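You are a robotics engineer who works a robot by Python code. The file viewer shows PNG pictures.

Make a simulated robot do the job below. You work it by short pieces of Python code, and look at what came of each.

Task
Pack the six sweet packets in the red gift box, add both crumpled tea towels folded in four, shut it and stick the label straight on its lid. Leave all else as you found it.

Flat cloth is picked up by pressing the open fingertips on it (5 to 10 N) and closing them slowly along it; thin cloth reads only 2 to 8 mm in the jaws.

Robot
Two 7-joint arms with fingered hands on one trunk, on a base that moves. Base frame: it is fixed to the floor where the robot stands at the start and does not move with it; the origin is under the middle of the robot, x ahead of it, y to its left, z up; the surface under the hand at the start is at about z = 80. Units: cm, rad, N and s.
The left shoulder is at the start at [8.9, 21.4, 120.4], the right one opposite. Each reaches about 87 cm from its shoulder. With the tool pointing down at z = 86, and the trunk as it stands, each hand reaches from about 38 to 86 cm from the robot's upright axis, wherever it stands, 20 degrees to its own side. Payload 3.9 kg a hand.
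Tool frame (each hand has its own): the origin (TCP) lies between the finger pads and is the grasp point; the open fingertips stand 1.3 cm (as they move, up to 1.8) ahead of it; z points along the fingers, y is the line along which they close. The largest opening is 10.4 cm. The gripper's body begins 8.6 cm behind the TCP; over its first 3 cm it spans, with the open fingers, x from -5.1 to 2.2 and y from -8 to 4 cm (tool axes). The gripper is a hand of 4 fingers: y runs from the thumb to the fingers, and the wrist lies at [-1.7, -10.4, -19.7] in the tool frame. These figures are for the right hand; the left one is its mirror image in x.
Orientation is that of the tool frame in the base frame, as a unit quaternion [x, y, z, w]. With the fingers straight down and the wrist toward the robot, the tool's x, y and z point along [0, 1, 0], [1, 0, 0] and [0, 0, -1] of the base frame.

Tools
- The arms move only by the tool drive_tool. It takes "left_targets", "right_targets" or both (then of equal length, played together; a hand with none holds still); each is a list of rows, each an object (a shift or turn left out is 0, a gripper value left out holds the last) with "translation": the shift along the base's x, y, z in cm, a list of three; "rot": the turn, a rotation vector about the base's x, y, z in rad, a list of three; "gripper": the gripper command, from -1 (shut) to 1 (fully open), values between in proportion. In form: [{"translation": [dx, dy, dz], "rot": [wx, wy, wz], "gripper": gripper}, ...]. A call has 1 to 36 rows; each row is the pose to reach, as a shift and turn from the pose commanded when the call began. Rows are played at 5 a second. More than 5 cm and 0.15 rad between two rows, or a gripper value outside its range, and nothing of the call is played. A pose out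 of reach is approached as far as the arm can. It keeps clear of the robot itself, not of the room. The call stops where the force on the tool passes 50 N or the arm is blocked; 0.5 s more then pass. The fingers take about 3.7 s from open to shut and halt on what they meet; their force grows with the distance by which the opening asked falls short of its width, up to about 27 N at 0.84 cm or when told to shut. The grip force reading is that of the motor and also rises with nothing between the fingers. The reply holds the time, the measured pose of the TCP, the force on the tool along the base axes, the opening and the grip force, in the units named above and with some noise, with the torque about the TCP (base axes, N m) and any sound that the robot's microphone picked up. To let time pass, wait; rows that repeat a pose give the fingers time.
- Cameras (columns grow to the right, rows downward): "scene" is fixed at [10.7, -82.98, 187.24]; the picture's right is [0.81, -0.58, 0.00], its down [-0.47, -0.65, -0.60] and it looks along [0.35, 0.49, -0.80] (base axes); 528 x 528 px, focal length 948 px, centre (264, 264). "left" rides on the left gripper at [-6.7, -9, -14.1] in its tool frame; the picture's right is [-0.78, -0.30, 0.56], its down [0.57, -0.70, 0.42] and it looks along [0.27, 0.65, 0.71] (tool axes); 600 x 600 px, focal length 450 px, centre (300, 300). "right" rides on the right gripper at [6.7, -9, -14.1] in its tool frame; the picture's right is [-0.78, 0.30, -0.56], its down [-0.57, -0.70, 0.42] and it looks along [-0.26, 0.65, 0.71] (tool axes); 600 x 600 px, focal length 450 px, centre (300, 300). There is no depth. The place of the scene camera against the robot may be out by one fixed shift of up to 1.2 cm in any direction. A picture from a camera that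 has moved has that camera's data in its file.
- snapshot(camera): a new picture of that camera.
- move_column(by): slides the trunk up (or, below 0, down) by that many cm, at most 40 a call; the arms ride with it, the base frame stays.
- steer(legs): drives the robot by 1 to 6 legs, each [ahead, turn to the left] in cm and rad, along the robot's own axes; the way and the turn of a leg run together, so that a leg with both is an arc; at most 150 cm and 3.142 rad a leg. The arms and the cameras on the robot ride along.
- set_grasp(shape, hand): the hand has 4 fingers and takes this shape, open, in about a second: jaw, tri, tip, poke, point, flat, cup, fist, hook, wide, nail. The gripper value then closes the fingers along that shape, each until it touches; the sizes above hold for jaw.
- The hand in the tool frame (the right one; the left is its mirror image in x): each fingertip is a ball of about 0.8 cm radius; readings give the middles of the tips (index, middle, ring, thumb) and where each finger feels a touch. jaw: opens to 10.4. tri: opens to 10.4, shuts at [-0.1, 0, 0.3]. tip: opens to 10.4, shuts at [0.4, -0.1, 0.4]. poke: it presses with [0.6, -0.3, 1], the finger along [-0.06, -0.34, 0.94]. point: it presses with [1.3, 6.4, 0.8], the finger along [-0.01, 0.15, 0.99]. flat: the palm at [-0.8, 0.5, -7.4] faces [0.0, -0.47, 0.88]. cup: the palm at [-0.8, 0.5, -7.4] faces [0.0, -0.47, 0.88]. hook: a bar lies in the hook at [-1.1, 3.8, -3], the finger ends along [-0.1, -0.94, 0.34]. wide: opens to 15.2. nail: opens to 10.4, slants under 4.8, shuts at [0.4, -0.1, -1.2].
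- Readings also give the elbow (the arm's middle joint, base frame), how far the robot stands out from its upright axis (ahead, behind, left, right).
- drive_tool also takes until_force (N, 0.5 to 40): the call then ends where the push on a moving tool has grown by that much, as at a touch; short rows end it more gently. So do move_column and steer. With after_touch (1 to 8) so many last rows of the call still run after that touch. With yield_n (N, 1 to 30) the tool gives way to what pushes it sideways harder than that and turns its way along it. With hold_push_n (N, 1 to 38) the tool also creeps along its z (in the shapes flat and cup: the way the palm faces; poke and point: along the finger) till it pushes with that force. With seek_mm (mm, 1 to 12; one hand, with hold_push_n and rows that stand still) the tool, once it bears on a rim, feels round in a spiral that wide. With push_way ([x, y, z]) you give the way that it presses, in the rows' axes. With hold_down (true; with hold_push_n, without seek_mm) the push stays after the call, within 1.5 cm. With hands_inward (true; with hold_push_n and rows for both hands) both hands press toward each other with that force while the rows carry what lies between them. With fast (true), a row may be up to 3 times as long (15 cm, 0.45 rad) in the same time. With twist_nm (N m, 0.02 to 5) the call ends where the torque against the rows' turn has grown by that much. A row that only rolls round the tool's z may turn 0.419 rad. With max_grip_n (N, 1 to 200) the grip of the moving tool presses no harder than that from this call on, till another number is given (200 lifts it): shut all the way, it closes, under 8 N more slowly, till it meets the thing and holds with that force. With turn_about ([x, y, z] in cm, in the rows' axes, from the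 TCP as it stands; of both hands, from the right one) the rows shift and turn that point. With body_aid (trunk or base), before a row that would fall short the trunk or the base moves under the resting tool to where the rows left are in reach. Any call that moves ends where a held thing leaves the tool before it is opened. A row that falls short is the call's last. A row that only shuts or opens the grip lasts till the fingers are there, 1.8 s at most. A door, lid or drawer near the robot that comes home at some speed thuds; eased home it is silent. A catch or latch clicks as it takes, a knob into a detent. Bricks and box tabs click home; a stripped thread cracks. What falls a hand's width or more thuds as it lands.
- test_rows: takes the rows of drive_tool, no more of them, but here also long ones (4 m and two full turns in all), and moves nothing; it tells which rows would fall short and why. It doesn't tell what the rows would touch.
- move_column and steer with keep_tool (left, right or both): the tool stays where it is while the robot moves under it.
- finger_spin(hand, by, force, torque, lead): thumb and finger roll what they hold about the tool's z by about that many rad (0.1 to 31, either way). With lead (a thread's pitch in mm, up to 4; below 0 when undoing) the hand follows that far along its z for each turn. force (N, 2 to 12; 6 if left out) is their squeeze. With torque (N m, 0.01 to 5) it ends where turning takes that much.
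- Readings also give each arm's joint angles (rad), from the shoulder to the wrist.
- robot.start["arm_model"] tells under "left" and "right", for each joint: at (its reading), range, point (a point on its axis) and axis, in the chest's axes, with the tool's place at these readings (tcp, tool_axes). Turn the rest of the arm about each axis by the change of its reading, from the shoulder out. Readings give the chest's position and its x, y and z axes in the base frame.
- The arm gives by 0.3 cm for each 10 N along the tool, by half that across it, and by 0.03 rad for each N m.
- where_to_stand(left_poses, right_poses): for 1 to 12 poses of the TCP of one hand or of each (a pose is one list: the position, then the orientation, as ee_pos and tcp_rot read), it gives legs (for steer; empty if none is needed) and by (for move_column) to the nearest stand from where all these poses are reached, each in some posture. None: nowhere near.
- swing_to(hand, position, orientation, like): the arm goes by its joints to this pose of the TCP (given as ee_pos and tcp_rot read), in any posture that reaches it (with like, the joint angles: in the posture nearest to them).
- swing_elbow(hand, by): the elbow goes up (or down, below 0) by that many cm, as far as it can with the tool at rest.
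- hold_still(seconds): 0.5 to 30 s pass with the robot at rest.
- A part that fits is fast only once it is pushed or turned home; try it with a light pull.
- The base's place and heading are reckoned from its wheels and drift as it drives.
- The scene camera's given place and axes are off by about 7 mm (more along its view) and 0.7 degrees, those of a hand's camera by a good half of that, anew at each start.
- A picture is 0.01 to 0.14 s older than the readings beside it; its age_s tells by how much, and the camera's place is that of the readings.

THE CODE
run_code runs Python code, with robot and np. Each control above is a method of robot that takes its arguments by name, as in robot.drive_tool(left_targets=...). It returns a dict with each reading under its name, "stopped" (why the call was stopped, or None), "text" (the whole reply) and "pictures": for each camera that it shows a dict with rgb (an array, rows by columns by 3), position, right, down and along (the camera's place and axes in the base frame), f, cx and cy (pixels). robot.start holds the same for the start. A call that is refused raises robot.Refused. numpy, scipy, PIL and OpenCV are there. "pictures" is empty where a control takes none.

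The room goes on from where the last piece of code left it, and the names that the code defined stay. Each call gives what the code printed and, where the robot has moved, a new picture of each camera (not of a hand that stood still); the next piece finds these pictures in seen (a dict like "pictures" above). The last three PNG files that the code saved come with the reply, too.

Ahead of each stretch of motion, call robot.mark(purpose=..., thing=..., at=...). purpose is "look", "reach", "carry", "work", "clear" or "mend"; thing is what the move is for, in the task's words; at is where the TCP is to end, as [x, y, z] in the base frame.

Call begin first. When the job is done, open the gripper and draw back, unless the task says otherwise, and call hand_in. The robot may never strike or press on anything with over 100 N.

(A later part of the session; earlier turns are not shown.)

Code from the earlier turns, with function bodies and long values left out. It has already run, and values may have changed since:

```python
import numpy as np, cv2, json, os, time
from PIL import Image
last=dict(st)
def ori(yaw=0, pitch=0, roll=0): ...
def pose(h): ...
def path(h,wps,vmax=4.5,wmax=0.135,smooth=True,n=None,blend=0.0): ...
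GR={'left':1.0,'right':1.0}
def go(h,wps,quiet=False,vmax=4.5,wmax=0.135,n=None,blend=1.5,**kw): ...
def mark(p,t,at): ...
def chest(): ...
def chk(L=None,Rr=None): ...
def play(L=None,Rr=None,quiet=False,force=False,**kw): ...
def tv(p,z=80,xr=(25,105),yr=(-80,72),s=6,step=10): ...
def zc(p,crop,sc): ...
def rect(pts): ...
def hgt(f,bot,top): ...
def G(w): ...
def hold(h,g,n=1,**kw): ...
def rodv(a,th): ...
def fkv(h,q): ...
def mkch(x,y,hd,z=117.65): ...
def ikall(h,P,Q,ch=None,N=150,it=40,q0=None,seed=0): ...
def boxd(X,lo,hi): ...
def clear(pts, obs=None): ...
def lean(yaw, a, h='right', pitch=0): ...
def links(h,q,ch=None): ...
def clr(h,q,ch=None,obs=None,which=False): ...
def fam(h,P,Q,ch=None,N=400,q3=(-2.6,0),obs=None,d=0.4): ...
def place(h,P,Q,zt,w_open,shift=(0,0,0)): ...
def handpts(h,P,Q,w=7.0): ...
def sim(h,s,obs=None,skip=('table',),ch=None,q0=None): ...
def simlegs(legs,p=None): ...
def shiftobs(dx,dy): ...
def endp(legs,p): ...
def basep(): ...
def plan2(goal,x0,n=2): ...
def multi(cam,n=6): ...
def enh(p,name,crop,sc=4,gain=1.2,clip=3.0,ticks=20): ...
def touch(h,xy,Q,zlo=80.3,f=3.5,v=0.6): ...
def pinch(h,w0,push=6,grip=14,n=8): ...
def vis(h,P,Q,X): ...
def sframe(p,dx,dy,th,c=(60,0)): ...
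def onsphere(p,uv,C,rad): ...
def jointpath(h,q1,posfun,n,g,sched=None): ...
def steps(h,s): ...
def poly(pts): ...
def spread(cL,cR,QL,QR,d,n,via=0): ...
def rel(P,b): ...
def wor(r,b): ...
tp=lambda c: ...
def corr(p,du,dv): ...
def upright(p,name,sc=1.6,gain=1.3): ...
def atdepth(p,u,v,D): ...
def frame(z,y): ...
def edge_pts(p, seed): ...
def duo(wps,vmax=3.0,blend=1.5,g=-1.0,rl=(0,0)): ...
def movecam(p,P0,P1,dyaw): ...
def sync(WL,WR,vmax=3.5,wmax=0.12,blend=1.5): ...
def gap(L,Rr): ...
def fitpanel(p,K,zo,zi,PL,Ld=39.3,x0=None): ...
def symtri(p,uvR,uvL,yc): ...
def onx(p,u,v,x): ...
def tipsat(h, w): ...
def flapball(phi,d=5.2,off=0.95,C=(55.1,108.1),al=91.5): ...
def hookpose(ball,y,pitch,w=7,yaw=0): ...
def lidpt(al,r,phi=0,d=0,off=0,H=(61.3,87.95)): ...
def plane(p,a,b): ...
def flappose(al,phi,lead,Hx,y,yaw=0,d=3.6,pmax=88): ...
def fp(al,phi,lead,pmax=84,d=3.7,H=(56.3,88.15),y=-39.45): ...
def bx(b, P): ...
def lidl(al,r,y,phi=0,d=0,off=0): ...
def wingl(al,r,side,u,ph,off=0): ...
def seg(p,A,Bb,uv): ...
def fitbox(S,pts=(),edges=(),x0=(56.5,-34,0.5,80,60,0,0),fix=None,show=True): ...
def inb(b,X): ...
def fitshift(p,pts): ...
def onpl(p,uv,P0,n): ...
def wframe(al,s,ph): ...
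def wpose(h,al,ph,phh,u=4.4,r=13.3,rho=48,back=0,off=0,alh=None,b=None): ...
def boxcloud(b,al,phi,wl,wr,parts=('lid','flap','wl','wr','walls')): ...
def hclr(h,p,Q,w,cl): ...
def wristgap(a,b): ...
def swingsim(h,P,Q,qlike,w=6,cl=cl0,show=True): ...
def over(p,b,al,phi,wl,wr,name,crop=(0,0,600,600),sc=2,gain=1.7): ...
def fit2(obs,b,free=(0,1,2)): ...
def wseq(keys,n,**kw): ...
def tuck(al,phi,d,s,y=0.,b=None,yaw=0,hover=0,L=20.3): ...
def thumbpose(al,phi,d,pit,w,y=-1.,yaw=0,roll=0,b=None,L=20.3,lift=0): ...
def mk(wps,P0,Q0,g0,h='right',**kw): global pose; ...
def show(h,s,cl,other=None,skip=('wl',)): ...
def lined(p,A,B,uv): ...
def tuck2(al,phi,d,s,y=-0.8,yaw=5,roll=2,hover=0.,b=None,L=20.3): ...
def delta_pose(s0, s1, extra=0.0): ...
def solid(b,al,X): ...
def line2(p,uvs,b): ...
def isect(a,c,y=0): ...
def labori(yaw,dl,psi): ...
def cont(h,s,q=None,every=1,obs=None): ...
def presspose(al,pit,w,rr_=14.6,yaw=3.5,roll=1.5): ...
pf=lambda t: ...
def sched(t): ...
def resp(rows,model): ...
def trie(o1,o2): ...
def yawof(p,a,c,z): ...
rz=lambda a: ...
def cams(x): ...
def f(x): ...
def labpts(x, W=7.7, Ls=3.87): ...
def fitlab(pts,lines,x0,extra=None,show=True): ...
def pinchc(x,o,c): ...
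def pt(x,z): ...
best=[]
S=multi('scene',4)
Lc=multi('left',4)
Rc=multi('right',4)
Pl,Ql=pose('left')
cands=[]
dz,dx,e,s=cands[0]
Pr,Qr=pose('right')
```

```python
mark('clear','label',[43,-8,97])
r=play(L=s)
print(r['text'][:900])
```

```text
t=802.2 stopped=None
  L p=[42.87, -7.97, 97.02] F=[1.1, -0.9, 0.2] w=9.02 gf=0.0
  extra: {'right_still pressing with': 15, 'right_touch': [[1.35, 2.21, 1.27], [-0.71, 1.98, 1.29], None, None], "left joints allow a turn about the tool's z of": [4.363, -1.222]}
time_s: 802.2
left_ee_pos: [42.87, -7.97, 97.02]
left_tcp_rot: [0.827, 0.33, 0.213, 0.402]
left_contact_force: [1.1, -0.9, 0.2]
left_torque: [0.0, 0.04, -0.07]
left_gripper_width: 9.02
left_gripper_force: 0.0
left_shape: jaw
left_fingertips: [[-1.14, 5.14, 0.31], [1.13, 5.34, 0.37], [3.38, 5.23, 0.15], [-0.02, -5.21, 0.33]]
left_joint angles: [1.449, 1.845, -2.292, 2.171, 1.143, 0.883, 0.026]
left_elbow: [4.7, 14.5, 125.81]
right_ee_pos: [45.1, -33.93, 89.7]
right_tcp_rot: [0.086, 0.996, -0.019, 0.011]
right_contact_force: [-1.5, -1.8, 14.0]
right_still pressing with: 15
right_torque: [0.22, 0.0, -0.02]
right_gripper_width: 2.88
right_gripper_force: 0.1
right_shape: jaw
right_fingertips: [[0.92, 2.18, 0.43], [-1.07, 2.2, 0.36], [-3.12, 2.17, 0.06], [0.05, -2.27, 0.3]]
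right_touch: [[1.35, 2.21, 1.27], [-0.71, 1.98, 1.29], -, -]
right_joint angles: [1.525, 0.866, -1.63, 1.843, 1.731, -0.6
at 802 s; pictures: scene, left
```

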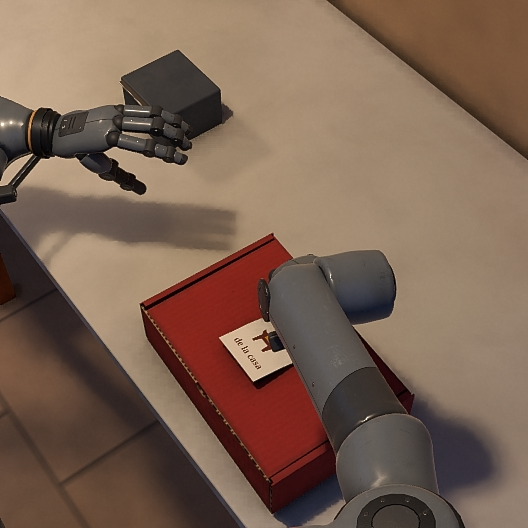

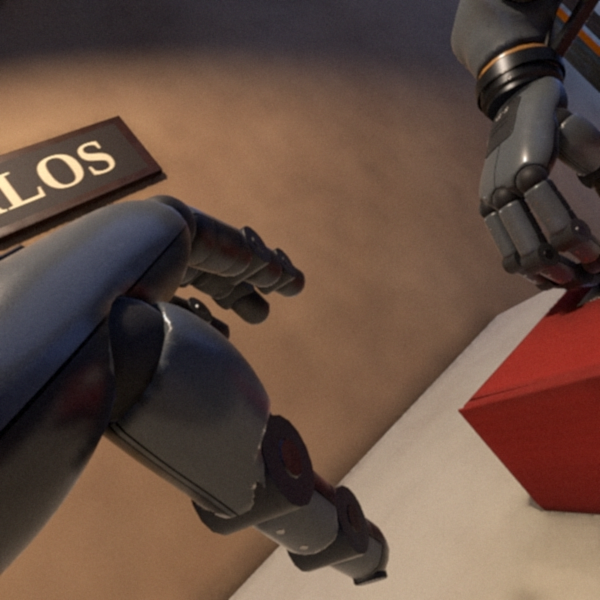

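```python
Qp=ori(80,-0.8,0.5)
mark('work','label',[41.6,-33.6,89.65])
P,Q=pose('right')
r=go('right',[((45.0,-33.9,91.2),Q,None),((42.6,-33.7,91.6),Qp,None),((41.6,-33.6,90.7),Qp,None)],vmax=2.0,blend=0.4)
r=hold('right',GR['right'],n=8,hold_push_n=13)
print(r['text'][:1200])
```

```text
t=803.9 stopped=None
  R p=[41.62, -33.67, 89.82] F=[-0.6, 0.2, 0.1] w=2.78 gf=0.1
  extra: {"right joints allow a turn about the tool's z of": [0.0, -2.967]}
t=805.8 stopped=None
  R p=[41.6, -33.52, 89.53] F=[-1.0, -0.6, 13.0] w=2.85 gf=0.1
  extra: {'left_mean force': [0.85, -0.9, -0.37], 'right_mean force': [-0.58, 0.31, 10.73], 'right_touch': [[1.03, 2.05, 1.16], [-1.49, 1.79, 1.19], None, None], "right joints allow a turn about the tool's z of": [0.0, -2.967]}
time_s: 805.8
left_ee_pos: [42.95, -7.97, 96.96]
left_tcp_rot: [0.827, 0.33, 0.213, 0.402]
left_contact_force: [0.9, -0.9, -0.4]
left_mean force: [0.85, -0.9, -0.37]
left_torque: [-0.06, -0.01, -0.07]
left_gripper_width: 9.44
left_gripper_force: 0.0
left_shape: jaw
left_fingertips: [[-1.2, 5.79, 0.31], [1.07, 5.8, 0.42], [3.49, 5.99, 0.1], [-0.03, -6.01, 0.1]]
left_joint angles: [1.45, 1.843, -2.292, 2.171, 1.148, 0.883, 0.023]
left_elbow: [4.79, 14.49, 125.8]
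right_ee_pos: [41.6, -33.52, 89.53]
right_tcp_rot: [0.09, 0.996, -0.008, -0.003]
right_contact_force: [-1.0, -0.6, 13.0]
right_mean force: [-0.58, 0.31, 10.73]
right_torque: [0.22, -0.22, -0.03]
right_gripper_width: 2.85
right_gripper_force: 0.1
right_shape: jaw
right_fingertips: [[0.88, 2.11, 0.44], [-1.17, 2.08, 0.31], [-3.12, 2.17, 0.06], [0.05, -2.27, 0.3]]
right_touch: [[1.03, 2.05, 1.16], [-1.49, 1.79, 1.19], -, -]
right_joint angles: [1.52, 0.918, -1.653, 1.974, 1.642, -0.567, -0.129]
right_elbow: [25.01, -72.0, 122.41]
right joints allow a turn about the tool's z of: [0.0, -2.967]
trunk travel left (down, up): [-63.1, 30.9]
robot x, y, heading: [-8.36, -35.53, -0.028]
stands out: [56.0, 24.0, 57.0, 44.0]
chest positio
at 806 s; pictures: scene, right
```

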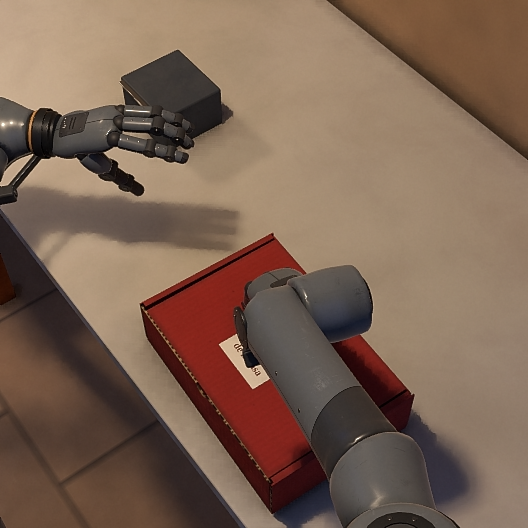

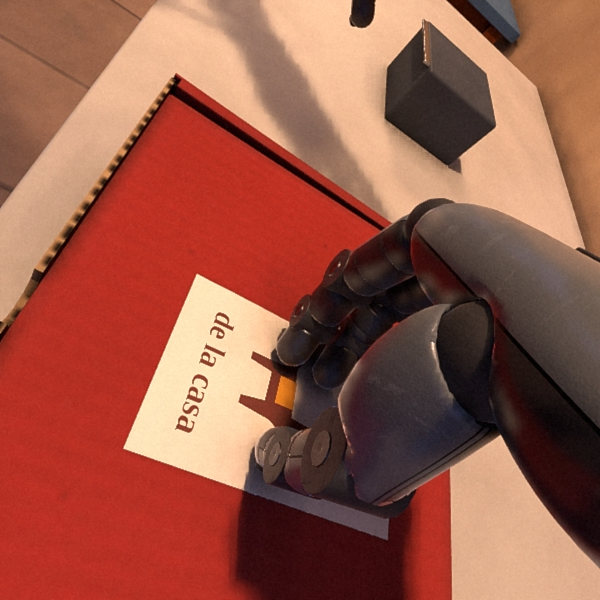

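```python
Qp=ori(80,1.5,0.5)
mark('work','label',[37.9,-33.5,89.5])
dz=0.7
r=go('right',[((41.4,-33.5,90.8+dz),Qp,None),((38.8,-33.5,91.0+dz),Qp,None),((37.9,-33.5,90.1+dz),Qp,None)],vmax=2.0,blend=0.4)
r=hold('right',GR['right'],n=8,hold_push_n=13)
print(r['right_touch'] if 'right_touch' in r else None)
```

```text
t=807.4 stopped=None
  R p=[37.92, -33.66, 90.04] F=[-1.0, 0.3, 0.3] w=2.82 gf=0.0
  extra: {"right joints allow a turn about the tool's z of": [0.0, -3.142]}
t=809.6 stopped=None
  R p=[37.86, -33.64, 89.35] F=[-0.6, -0.9, 11.1] w=2.62 gf=3.5
  extra: {'left_mean force': [0.74, -1.08, -0.19], 'right_mean force': [-0.37, -0.84, 10.38], 'right_touch': [[0.81, 1.79, 1.12], [-1.58, 1.56, 1.17], None, [0.4, -1.86, 1.16]], "right joints allow a turn about the tool's z of": [0.0, -3.142]}
[[0.81, 1.79, 1.12], [-1.58, 1.56, 1.17], None, [0.4, -1.86, 1.16]]
at 810 s; pictures: scene, right
```

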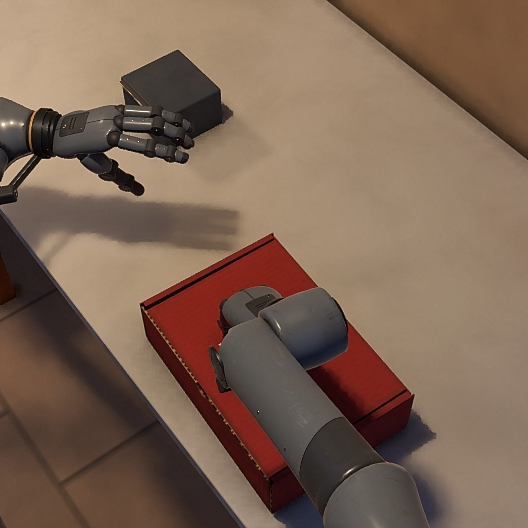

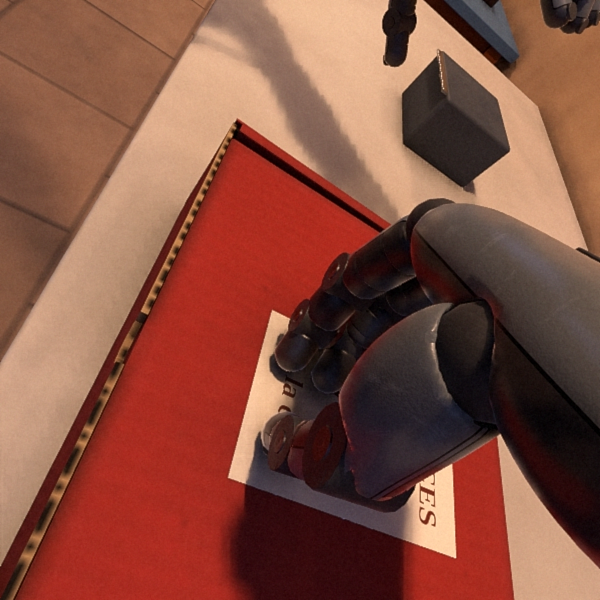

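```python
Qp=ori(80,2.5,0.3)
dz=0.65
mark('work','label',[41.9,-34.2,89.45])
r=go('right',[((38.2,-33.7,90.5+dz),Qp,None),((41.0,-34.1,90.7+dz),Qp,None),((41.9,-34.2,90.0+dz),Qp,None)],vmax=2.2,blend=0.4)
r=hold('right',GR['right'],n=7,hold_push_n=14)
mark('work','label',[45.7,-34.3,89.45])
r=go('right',[((42.2,-34.2,90.5+dz),Qp,None),((44.8,-34.3,90.7+dz),Qp,None),((45.7,-34.3,90.0+dz),Qp,None)],vmax=2.2,blend=0.4)
r=hold('right',GR['right'],n=7,hold_push_n=14)
```

```text
t=811.3 stopped=None
  R p=[41.88, -34.2, 90.13] F=[-0.8, 0.3, 0.3] w=3.01 gf=0.2
  extra: {"right joints allow a turn about the tool's z of": [0.0, -2.967]}
t=813.0 stopped=None
  R p=[41.91, -34.12, 89.65] F=[-2.7, -1.8, 13.8] w=2.82 gf=0.1
  extra: {'left_mean force': [0.91, -1.03, -0.27], 'right_mean force': [-2.2, -1.39, 11.54], 'right_touch': [None, None, None, [0.42, -2.72, 1.29]], "right joints allow a turn about the tool's z of": [0.0, -2.967]}
t=814.5 stopped=None
  R p=[45.72, -34.35, 90.01] F=[-0.8, 0.1, 0.1] w=2.72 gf=0.0
  extra: {"right joints allow a turn about the tool's z of": [0.175, -2.793]}
t=816.2 stopped=None
  R p=[45.79, -34.31, 89.73] F=[-0.9, -1.7, 13.7] w=2.91 gf=0.1
  extra: {'left_mean force': [0.82, -1.08, -0.3], 'right_mean force': [-1.19, -1.31, 11.45], 'right_touch': [None, None, None, [0.42, -2.63, 1.35]], "right joints allow a turn about the tool's z of": [0.175, -2.793]}
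at 816 s; pictures: scene, right
```

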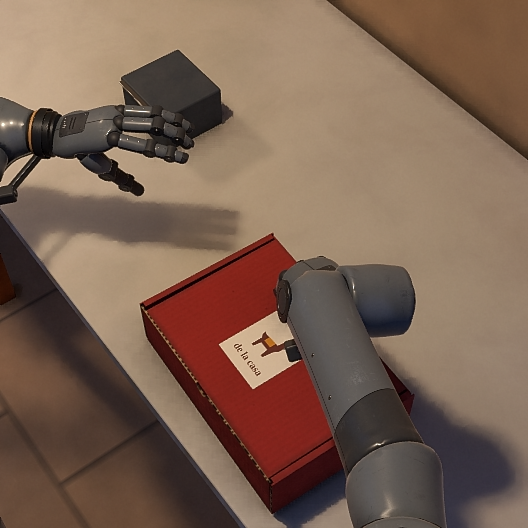

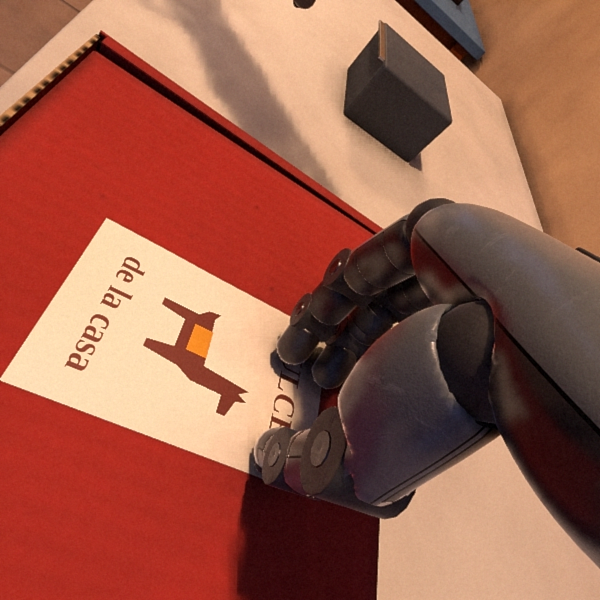

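```python
P,Q=pose('right')
for e,yaw in [((44,-60,100),65),((44,-58,100),70),((44,-58,99),80)]:
    s=path('right',[(P+[0,-0.3,3.5],Q,G(3.2)),((45.3,-43,97.5),ori((80+yaw)/2,0,0),G(7)),(e,ori(yaw,0,0),1.0)],vmax=4.0,blend=1.5)
    ok,t=chk(None,s);print(e,yaw,len(s),ok,t[:100])
    if ok: break
cont('right',s,every=3)
mark('clear','label',e)
r=play(Rr=s)
```

```text
(44, -60, 100) 65 9 True every row is in reach
right fingertips at the last pose, as now bent (base frame): [[44.0, -57.6, 98
   [ 45.8 -34.6  91.8] 1 [ 1.44  0.92 -1.5   1.84  1.83 -0.65 -0.37] [ 25. -73. 121.] [22.5]
   [ 45.2 -43.6  97.1] 1 [ 1.5   1.22 -1.48  2.01  1.88 -0.73 -0.32] [ 19. -78. 125.] [28.2]
   [ 44.4 -54.6  99.2] 1 [ 1.44  1.5  -1.42  2.05  2.06 -0.81 -0.52] [ 12. -83. 126.] [30.3]
   [ 44. -60. 100.] 1 [ 1.42  1.62 -1.4   2.02  2.15 -0.86 -0.64] [  9. -84. 127.] [31.1]
t=820.9 stopped=None
  R p=[43.9, -60.04, 99.11] F=[-0.9, 0.2, 0.0] w=9.28 gf=0.1
  extra: {"right joints allow a turn about the tool's z of": [2.967, -2.793]}
at 821 s; pictures: scene, right
```

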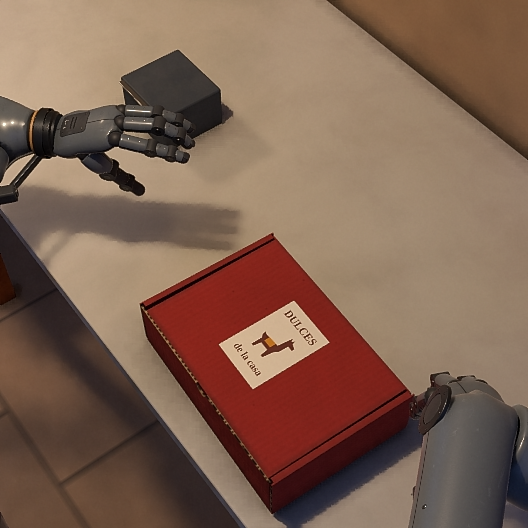

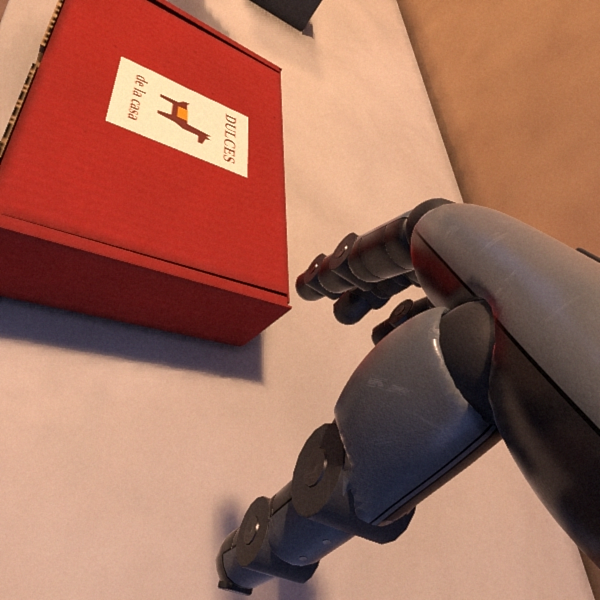

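```python
S=multi('scene',8);Rc=multi('right',6)
def rect(p,z,x0,x1,y0,y1,res=0.04):
    xs=np.arange(x1,x0,-res);ys=np.arange(y1,y0,-res)
    X,Y=np.meshgrid(xs,ys,indexing='ij')
    D=np.stack([X,Y,np.full_like(X,z)],-1)-np.array(p['position'],float)
    d=D@np.array(p['along'],float)
    u=p['cx']+p['f']*(D@np.array(p['right'],float))/d;v=p['cy']+p['f']*(D@np.array(p['down'],float))/d
    return cv2.remap(np.asarray(p['rgb'],np.float32),u.astype(np.float32),v.astype(np.float32),cv2.INTER_CUBIC)
im=np.clip(rect(S,88.4,26,58,-55,-13),0,255)
g=im[...,1]
m=(g>105)&(im[...,0]>130)
mm=np.zeros_like(m);mm[200:620,350:700]=m[200:620,350:700]
mm=cv2.morphologyEx(mm.astype(np.uint8),cv2.MORPH_CLOSE,np.ones((25,25),np.uint8))
cs,_=cv2.findContours(mm,cv2.RETR_EXTERNAL,cv2.CHAIN_APPROX_NONE);c=max(cs,key=cv2.contourArea)
rr=cv2.minAreaRect(c);print('label',rr,np.array(rr[1])*0.04)
out=(255*(im/255)**0.75).astype(np.uint8).copy()
Image.fromarray(out).save('top.png')
enh(Rc,'r.png',(0,0,330,380),sc=3,clip=0)
enh(S,'s.png',(120,220,430,525),sc=3,clip=0,gain=1.4)
print(robot.start['pictures'].keys())
```

```text
label ((503.85369873046875, 299.3038024902344), (191.2473602294922, 201.45516967773438), 0.8550974726676941) [7.65 8.06]
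dict_keys(['scene', 'right', 'left'])
at 825 s; pictures: top.png, r.png, s.png
```

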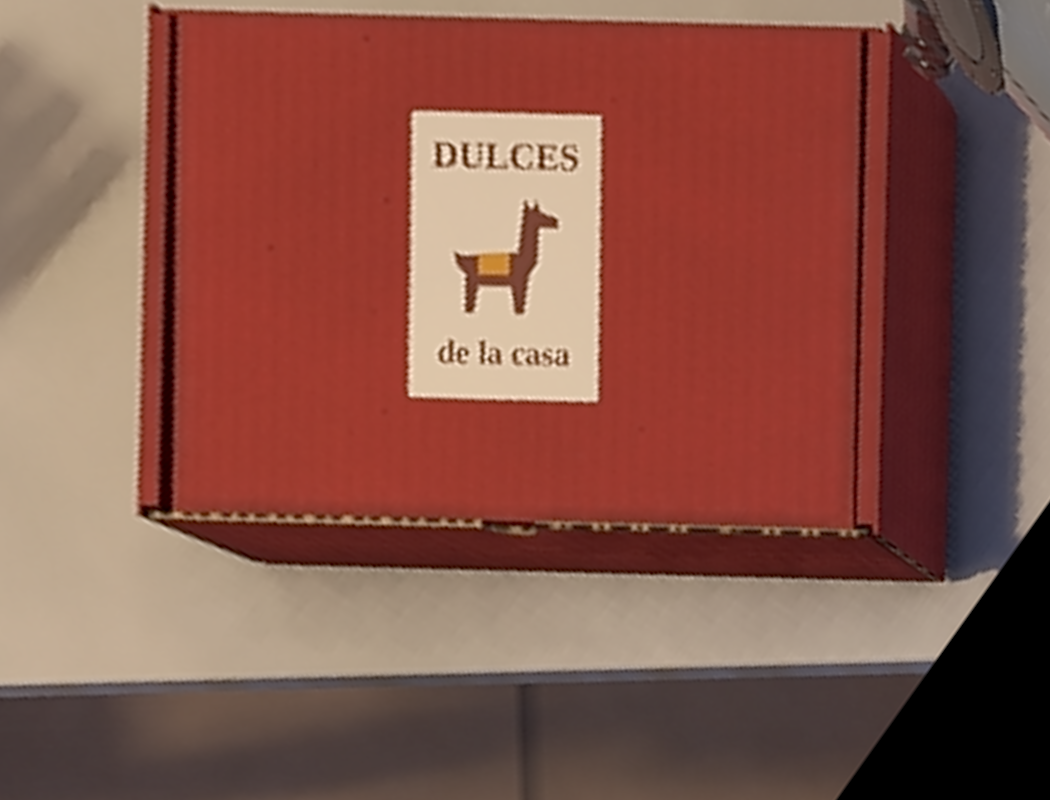

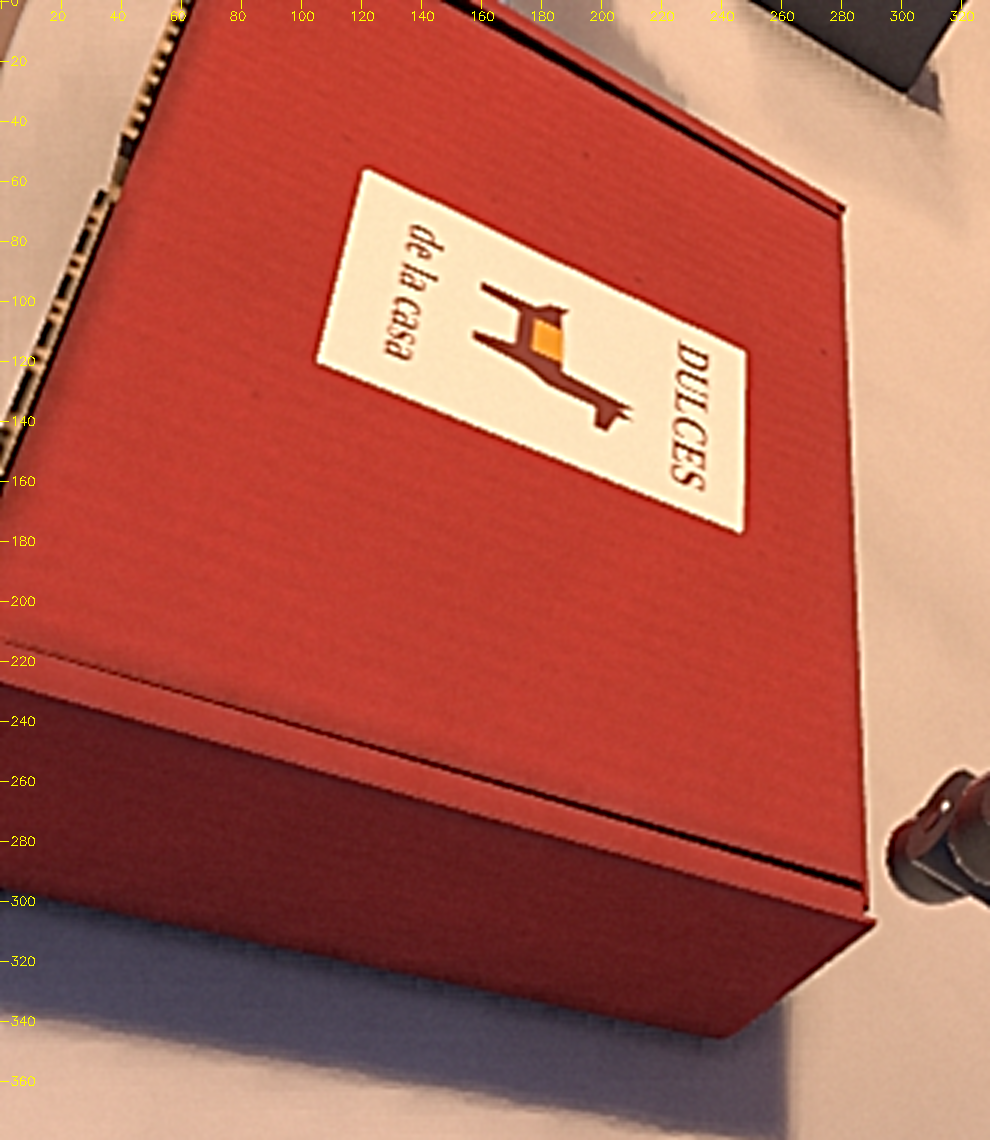

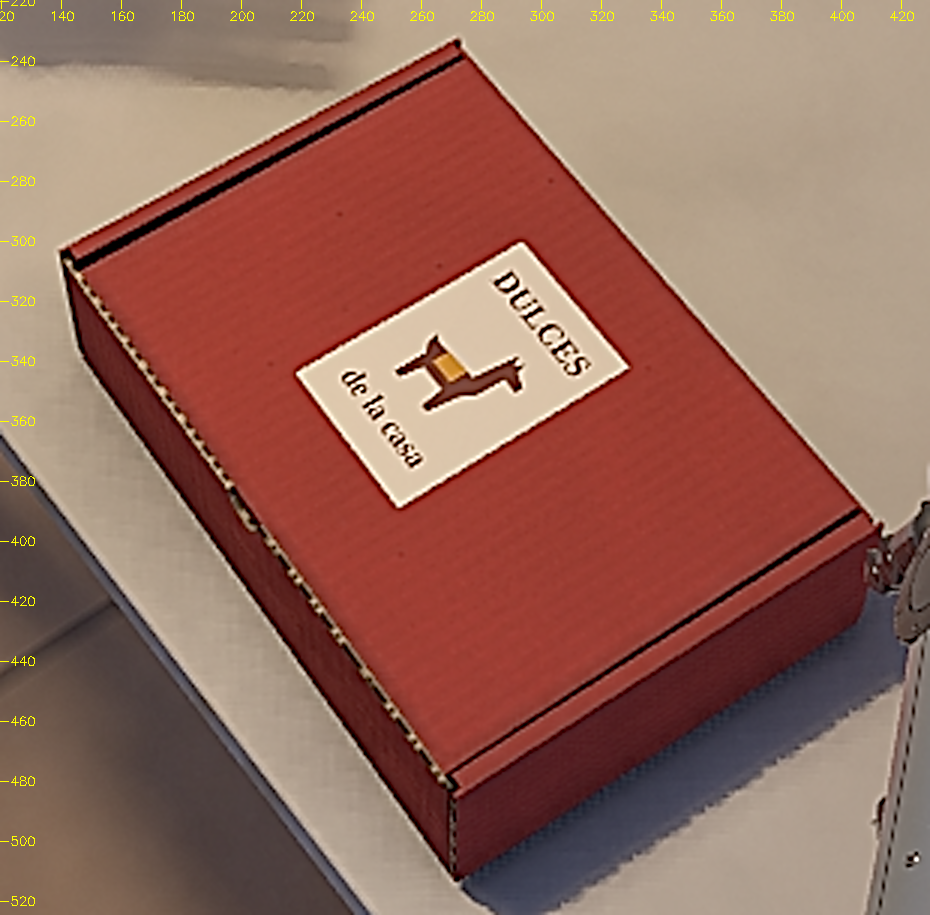

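```python
S0=robot.start['pictures']['scene']
a=np.asarray(S0['rgb'],np.uint8);b=np.clip(S['rgb'],0,255).astype(np.uint8)
Image.fromarray(np.hstack([a,b])).resize((1584,792),Image.BICUBIC).save('cmp.png')
Image.fromarray(((a.astype(float)+b)/2).astype(np.uint8)).resize((1056,1056),Image.BICUBIC).save('blend.png')
print(pose('left')[0],pose('right')[0],last.get('left_gripper_width'),last.get('right_gripper_width'))
```

```text
[43.09 -7.92 96.9 ] [ 43.9  -60.04  99.11] 9.44 9.28
at 825 s; pictures: cmp.png, blend.png
```

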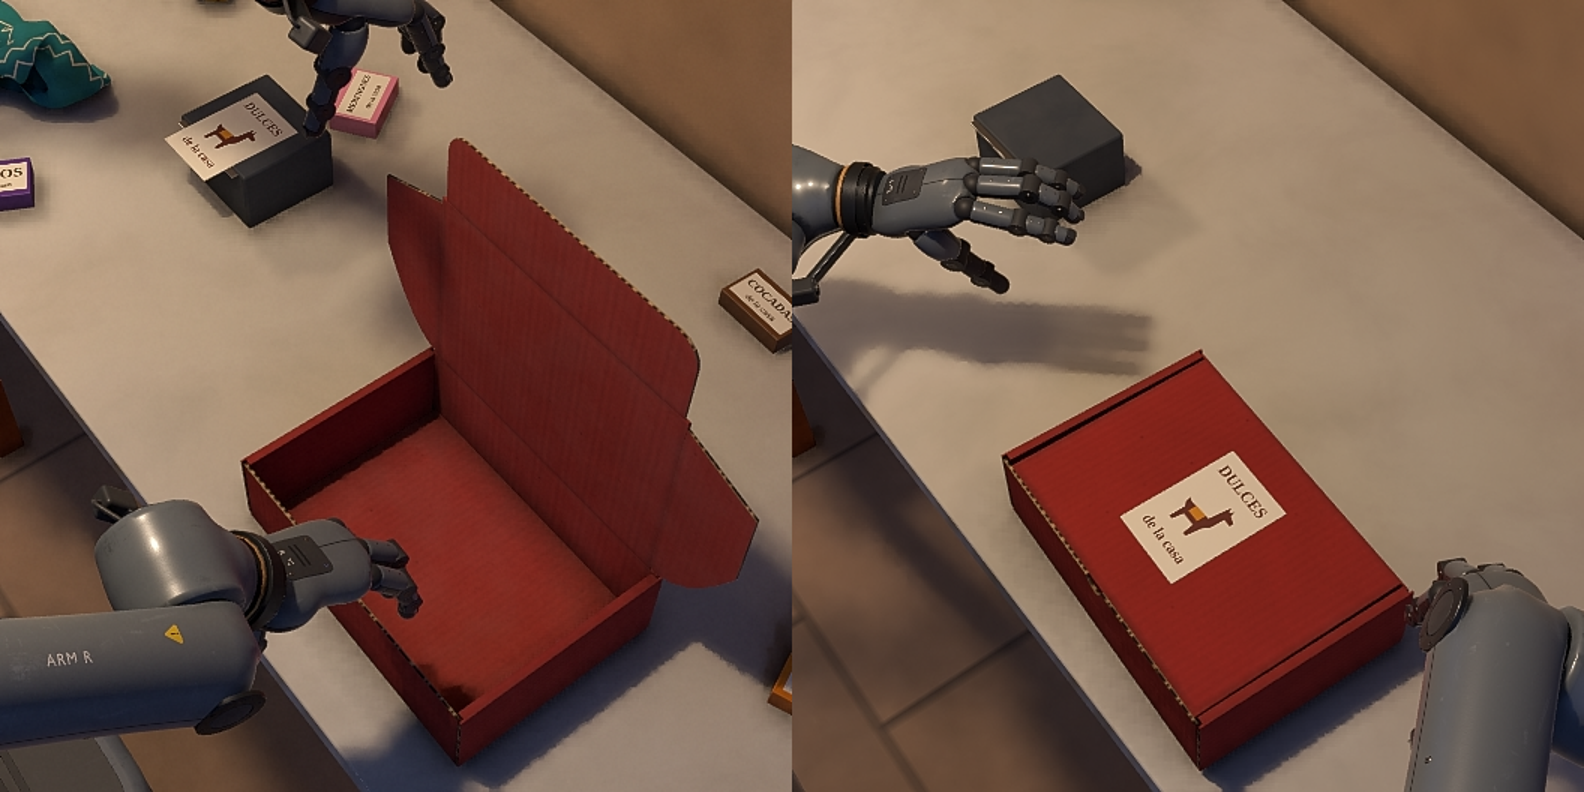

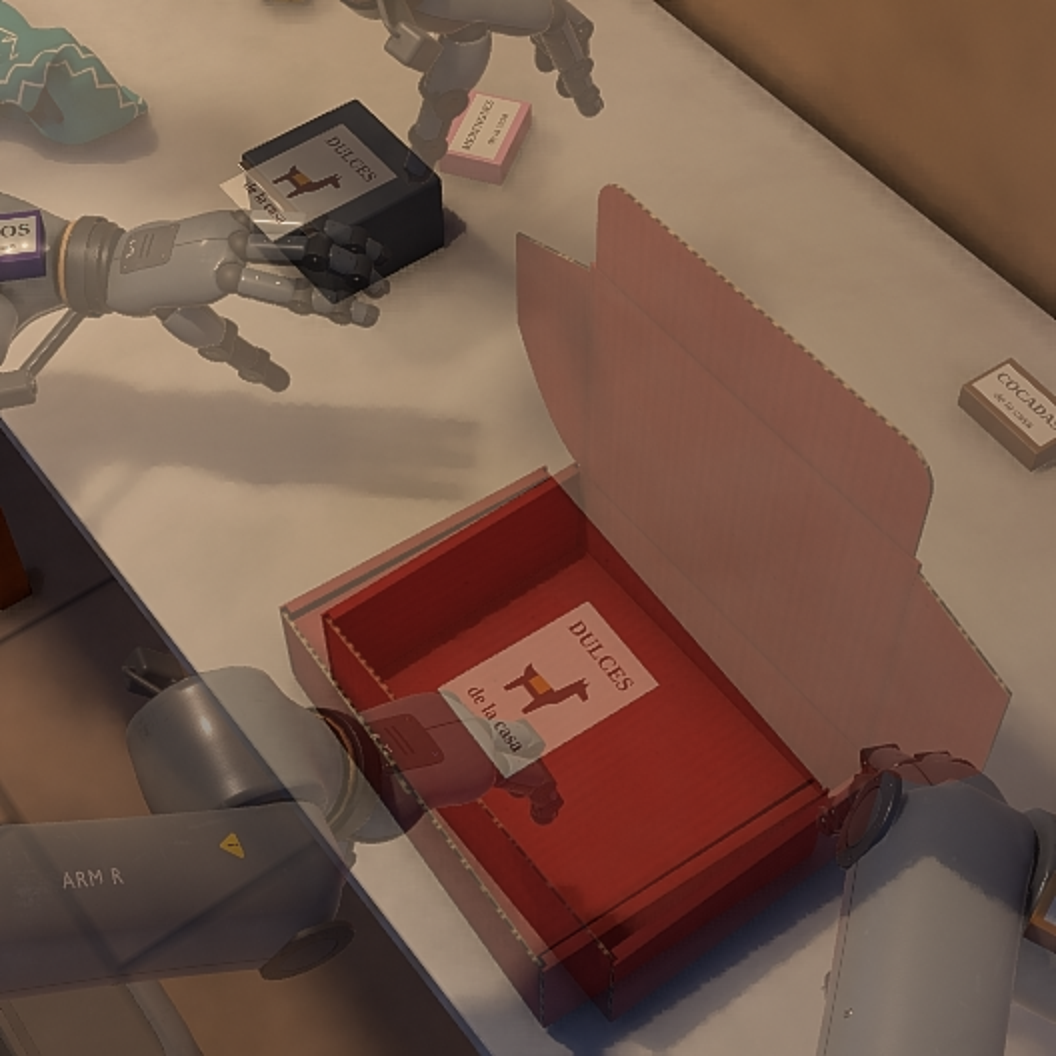

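Request:
hand_in()

```text
Handed in.
```

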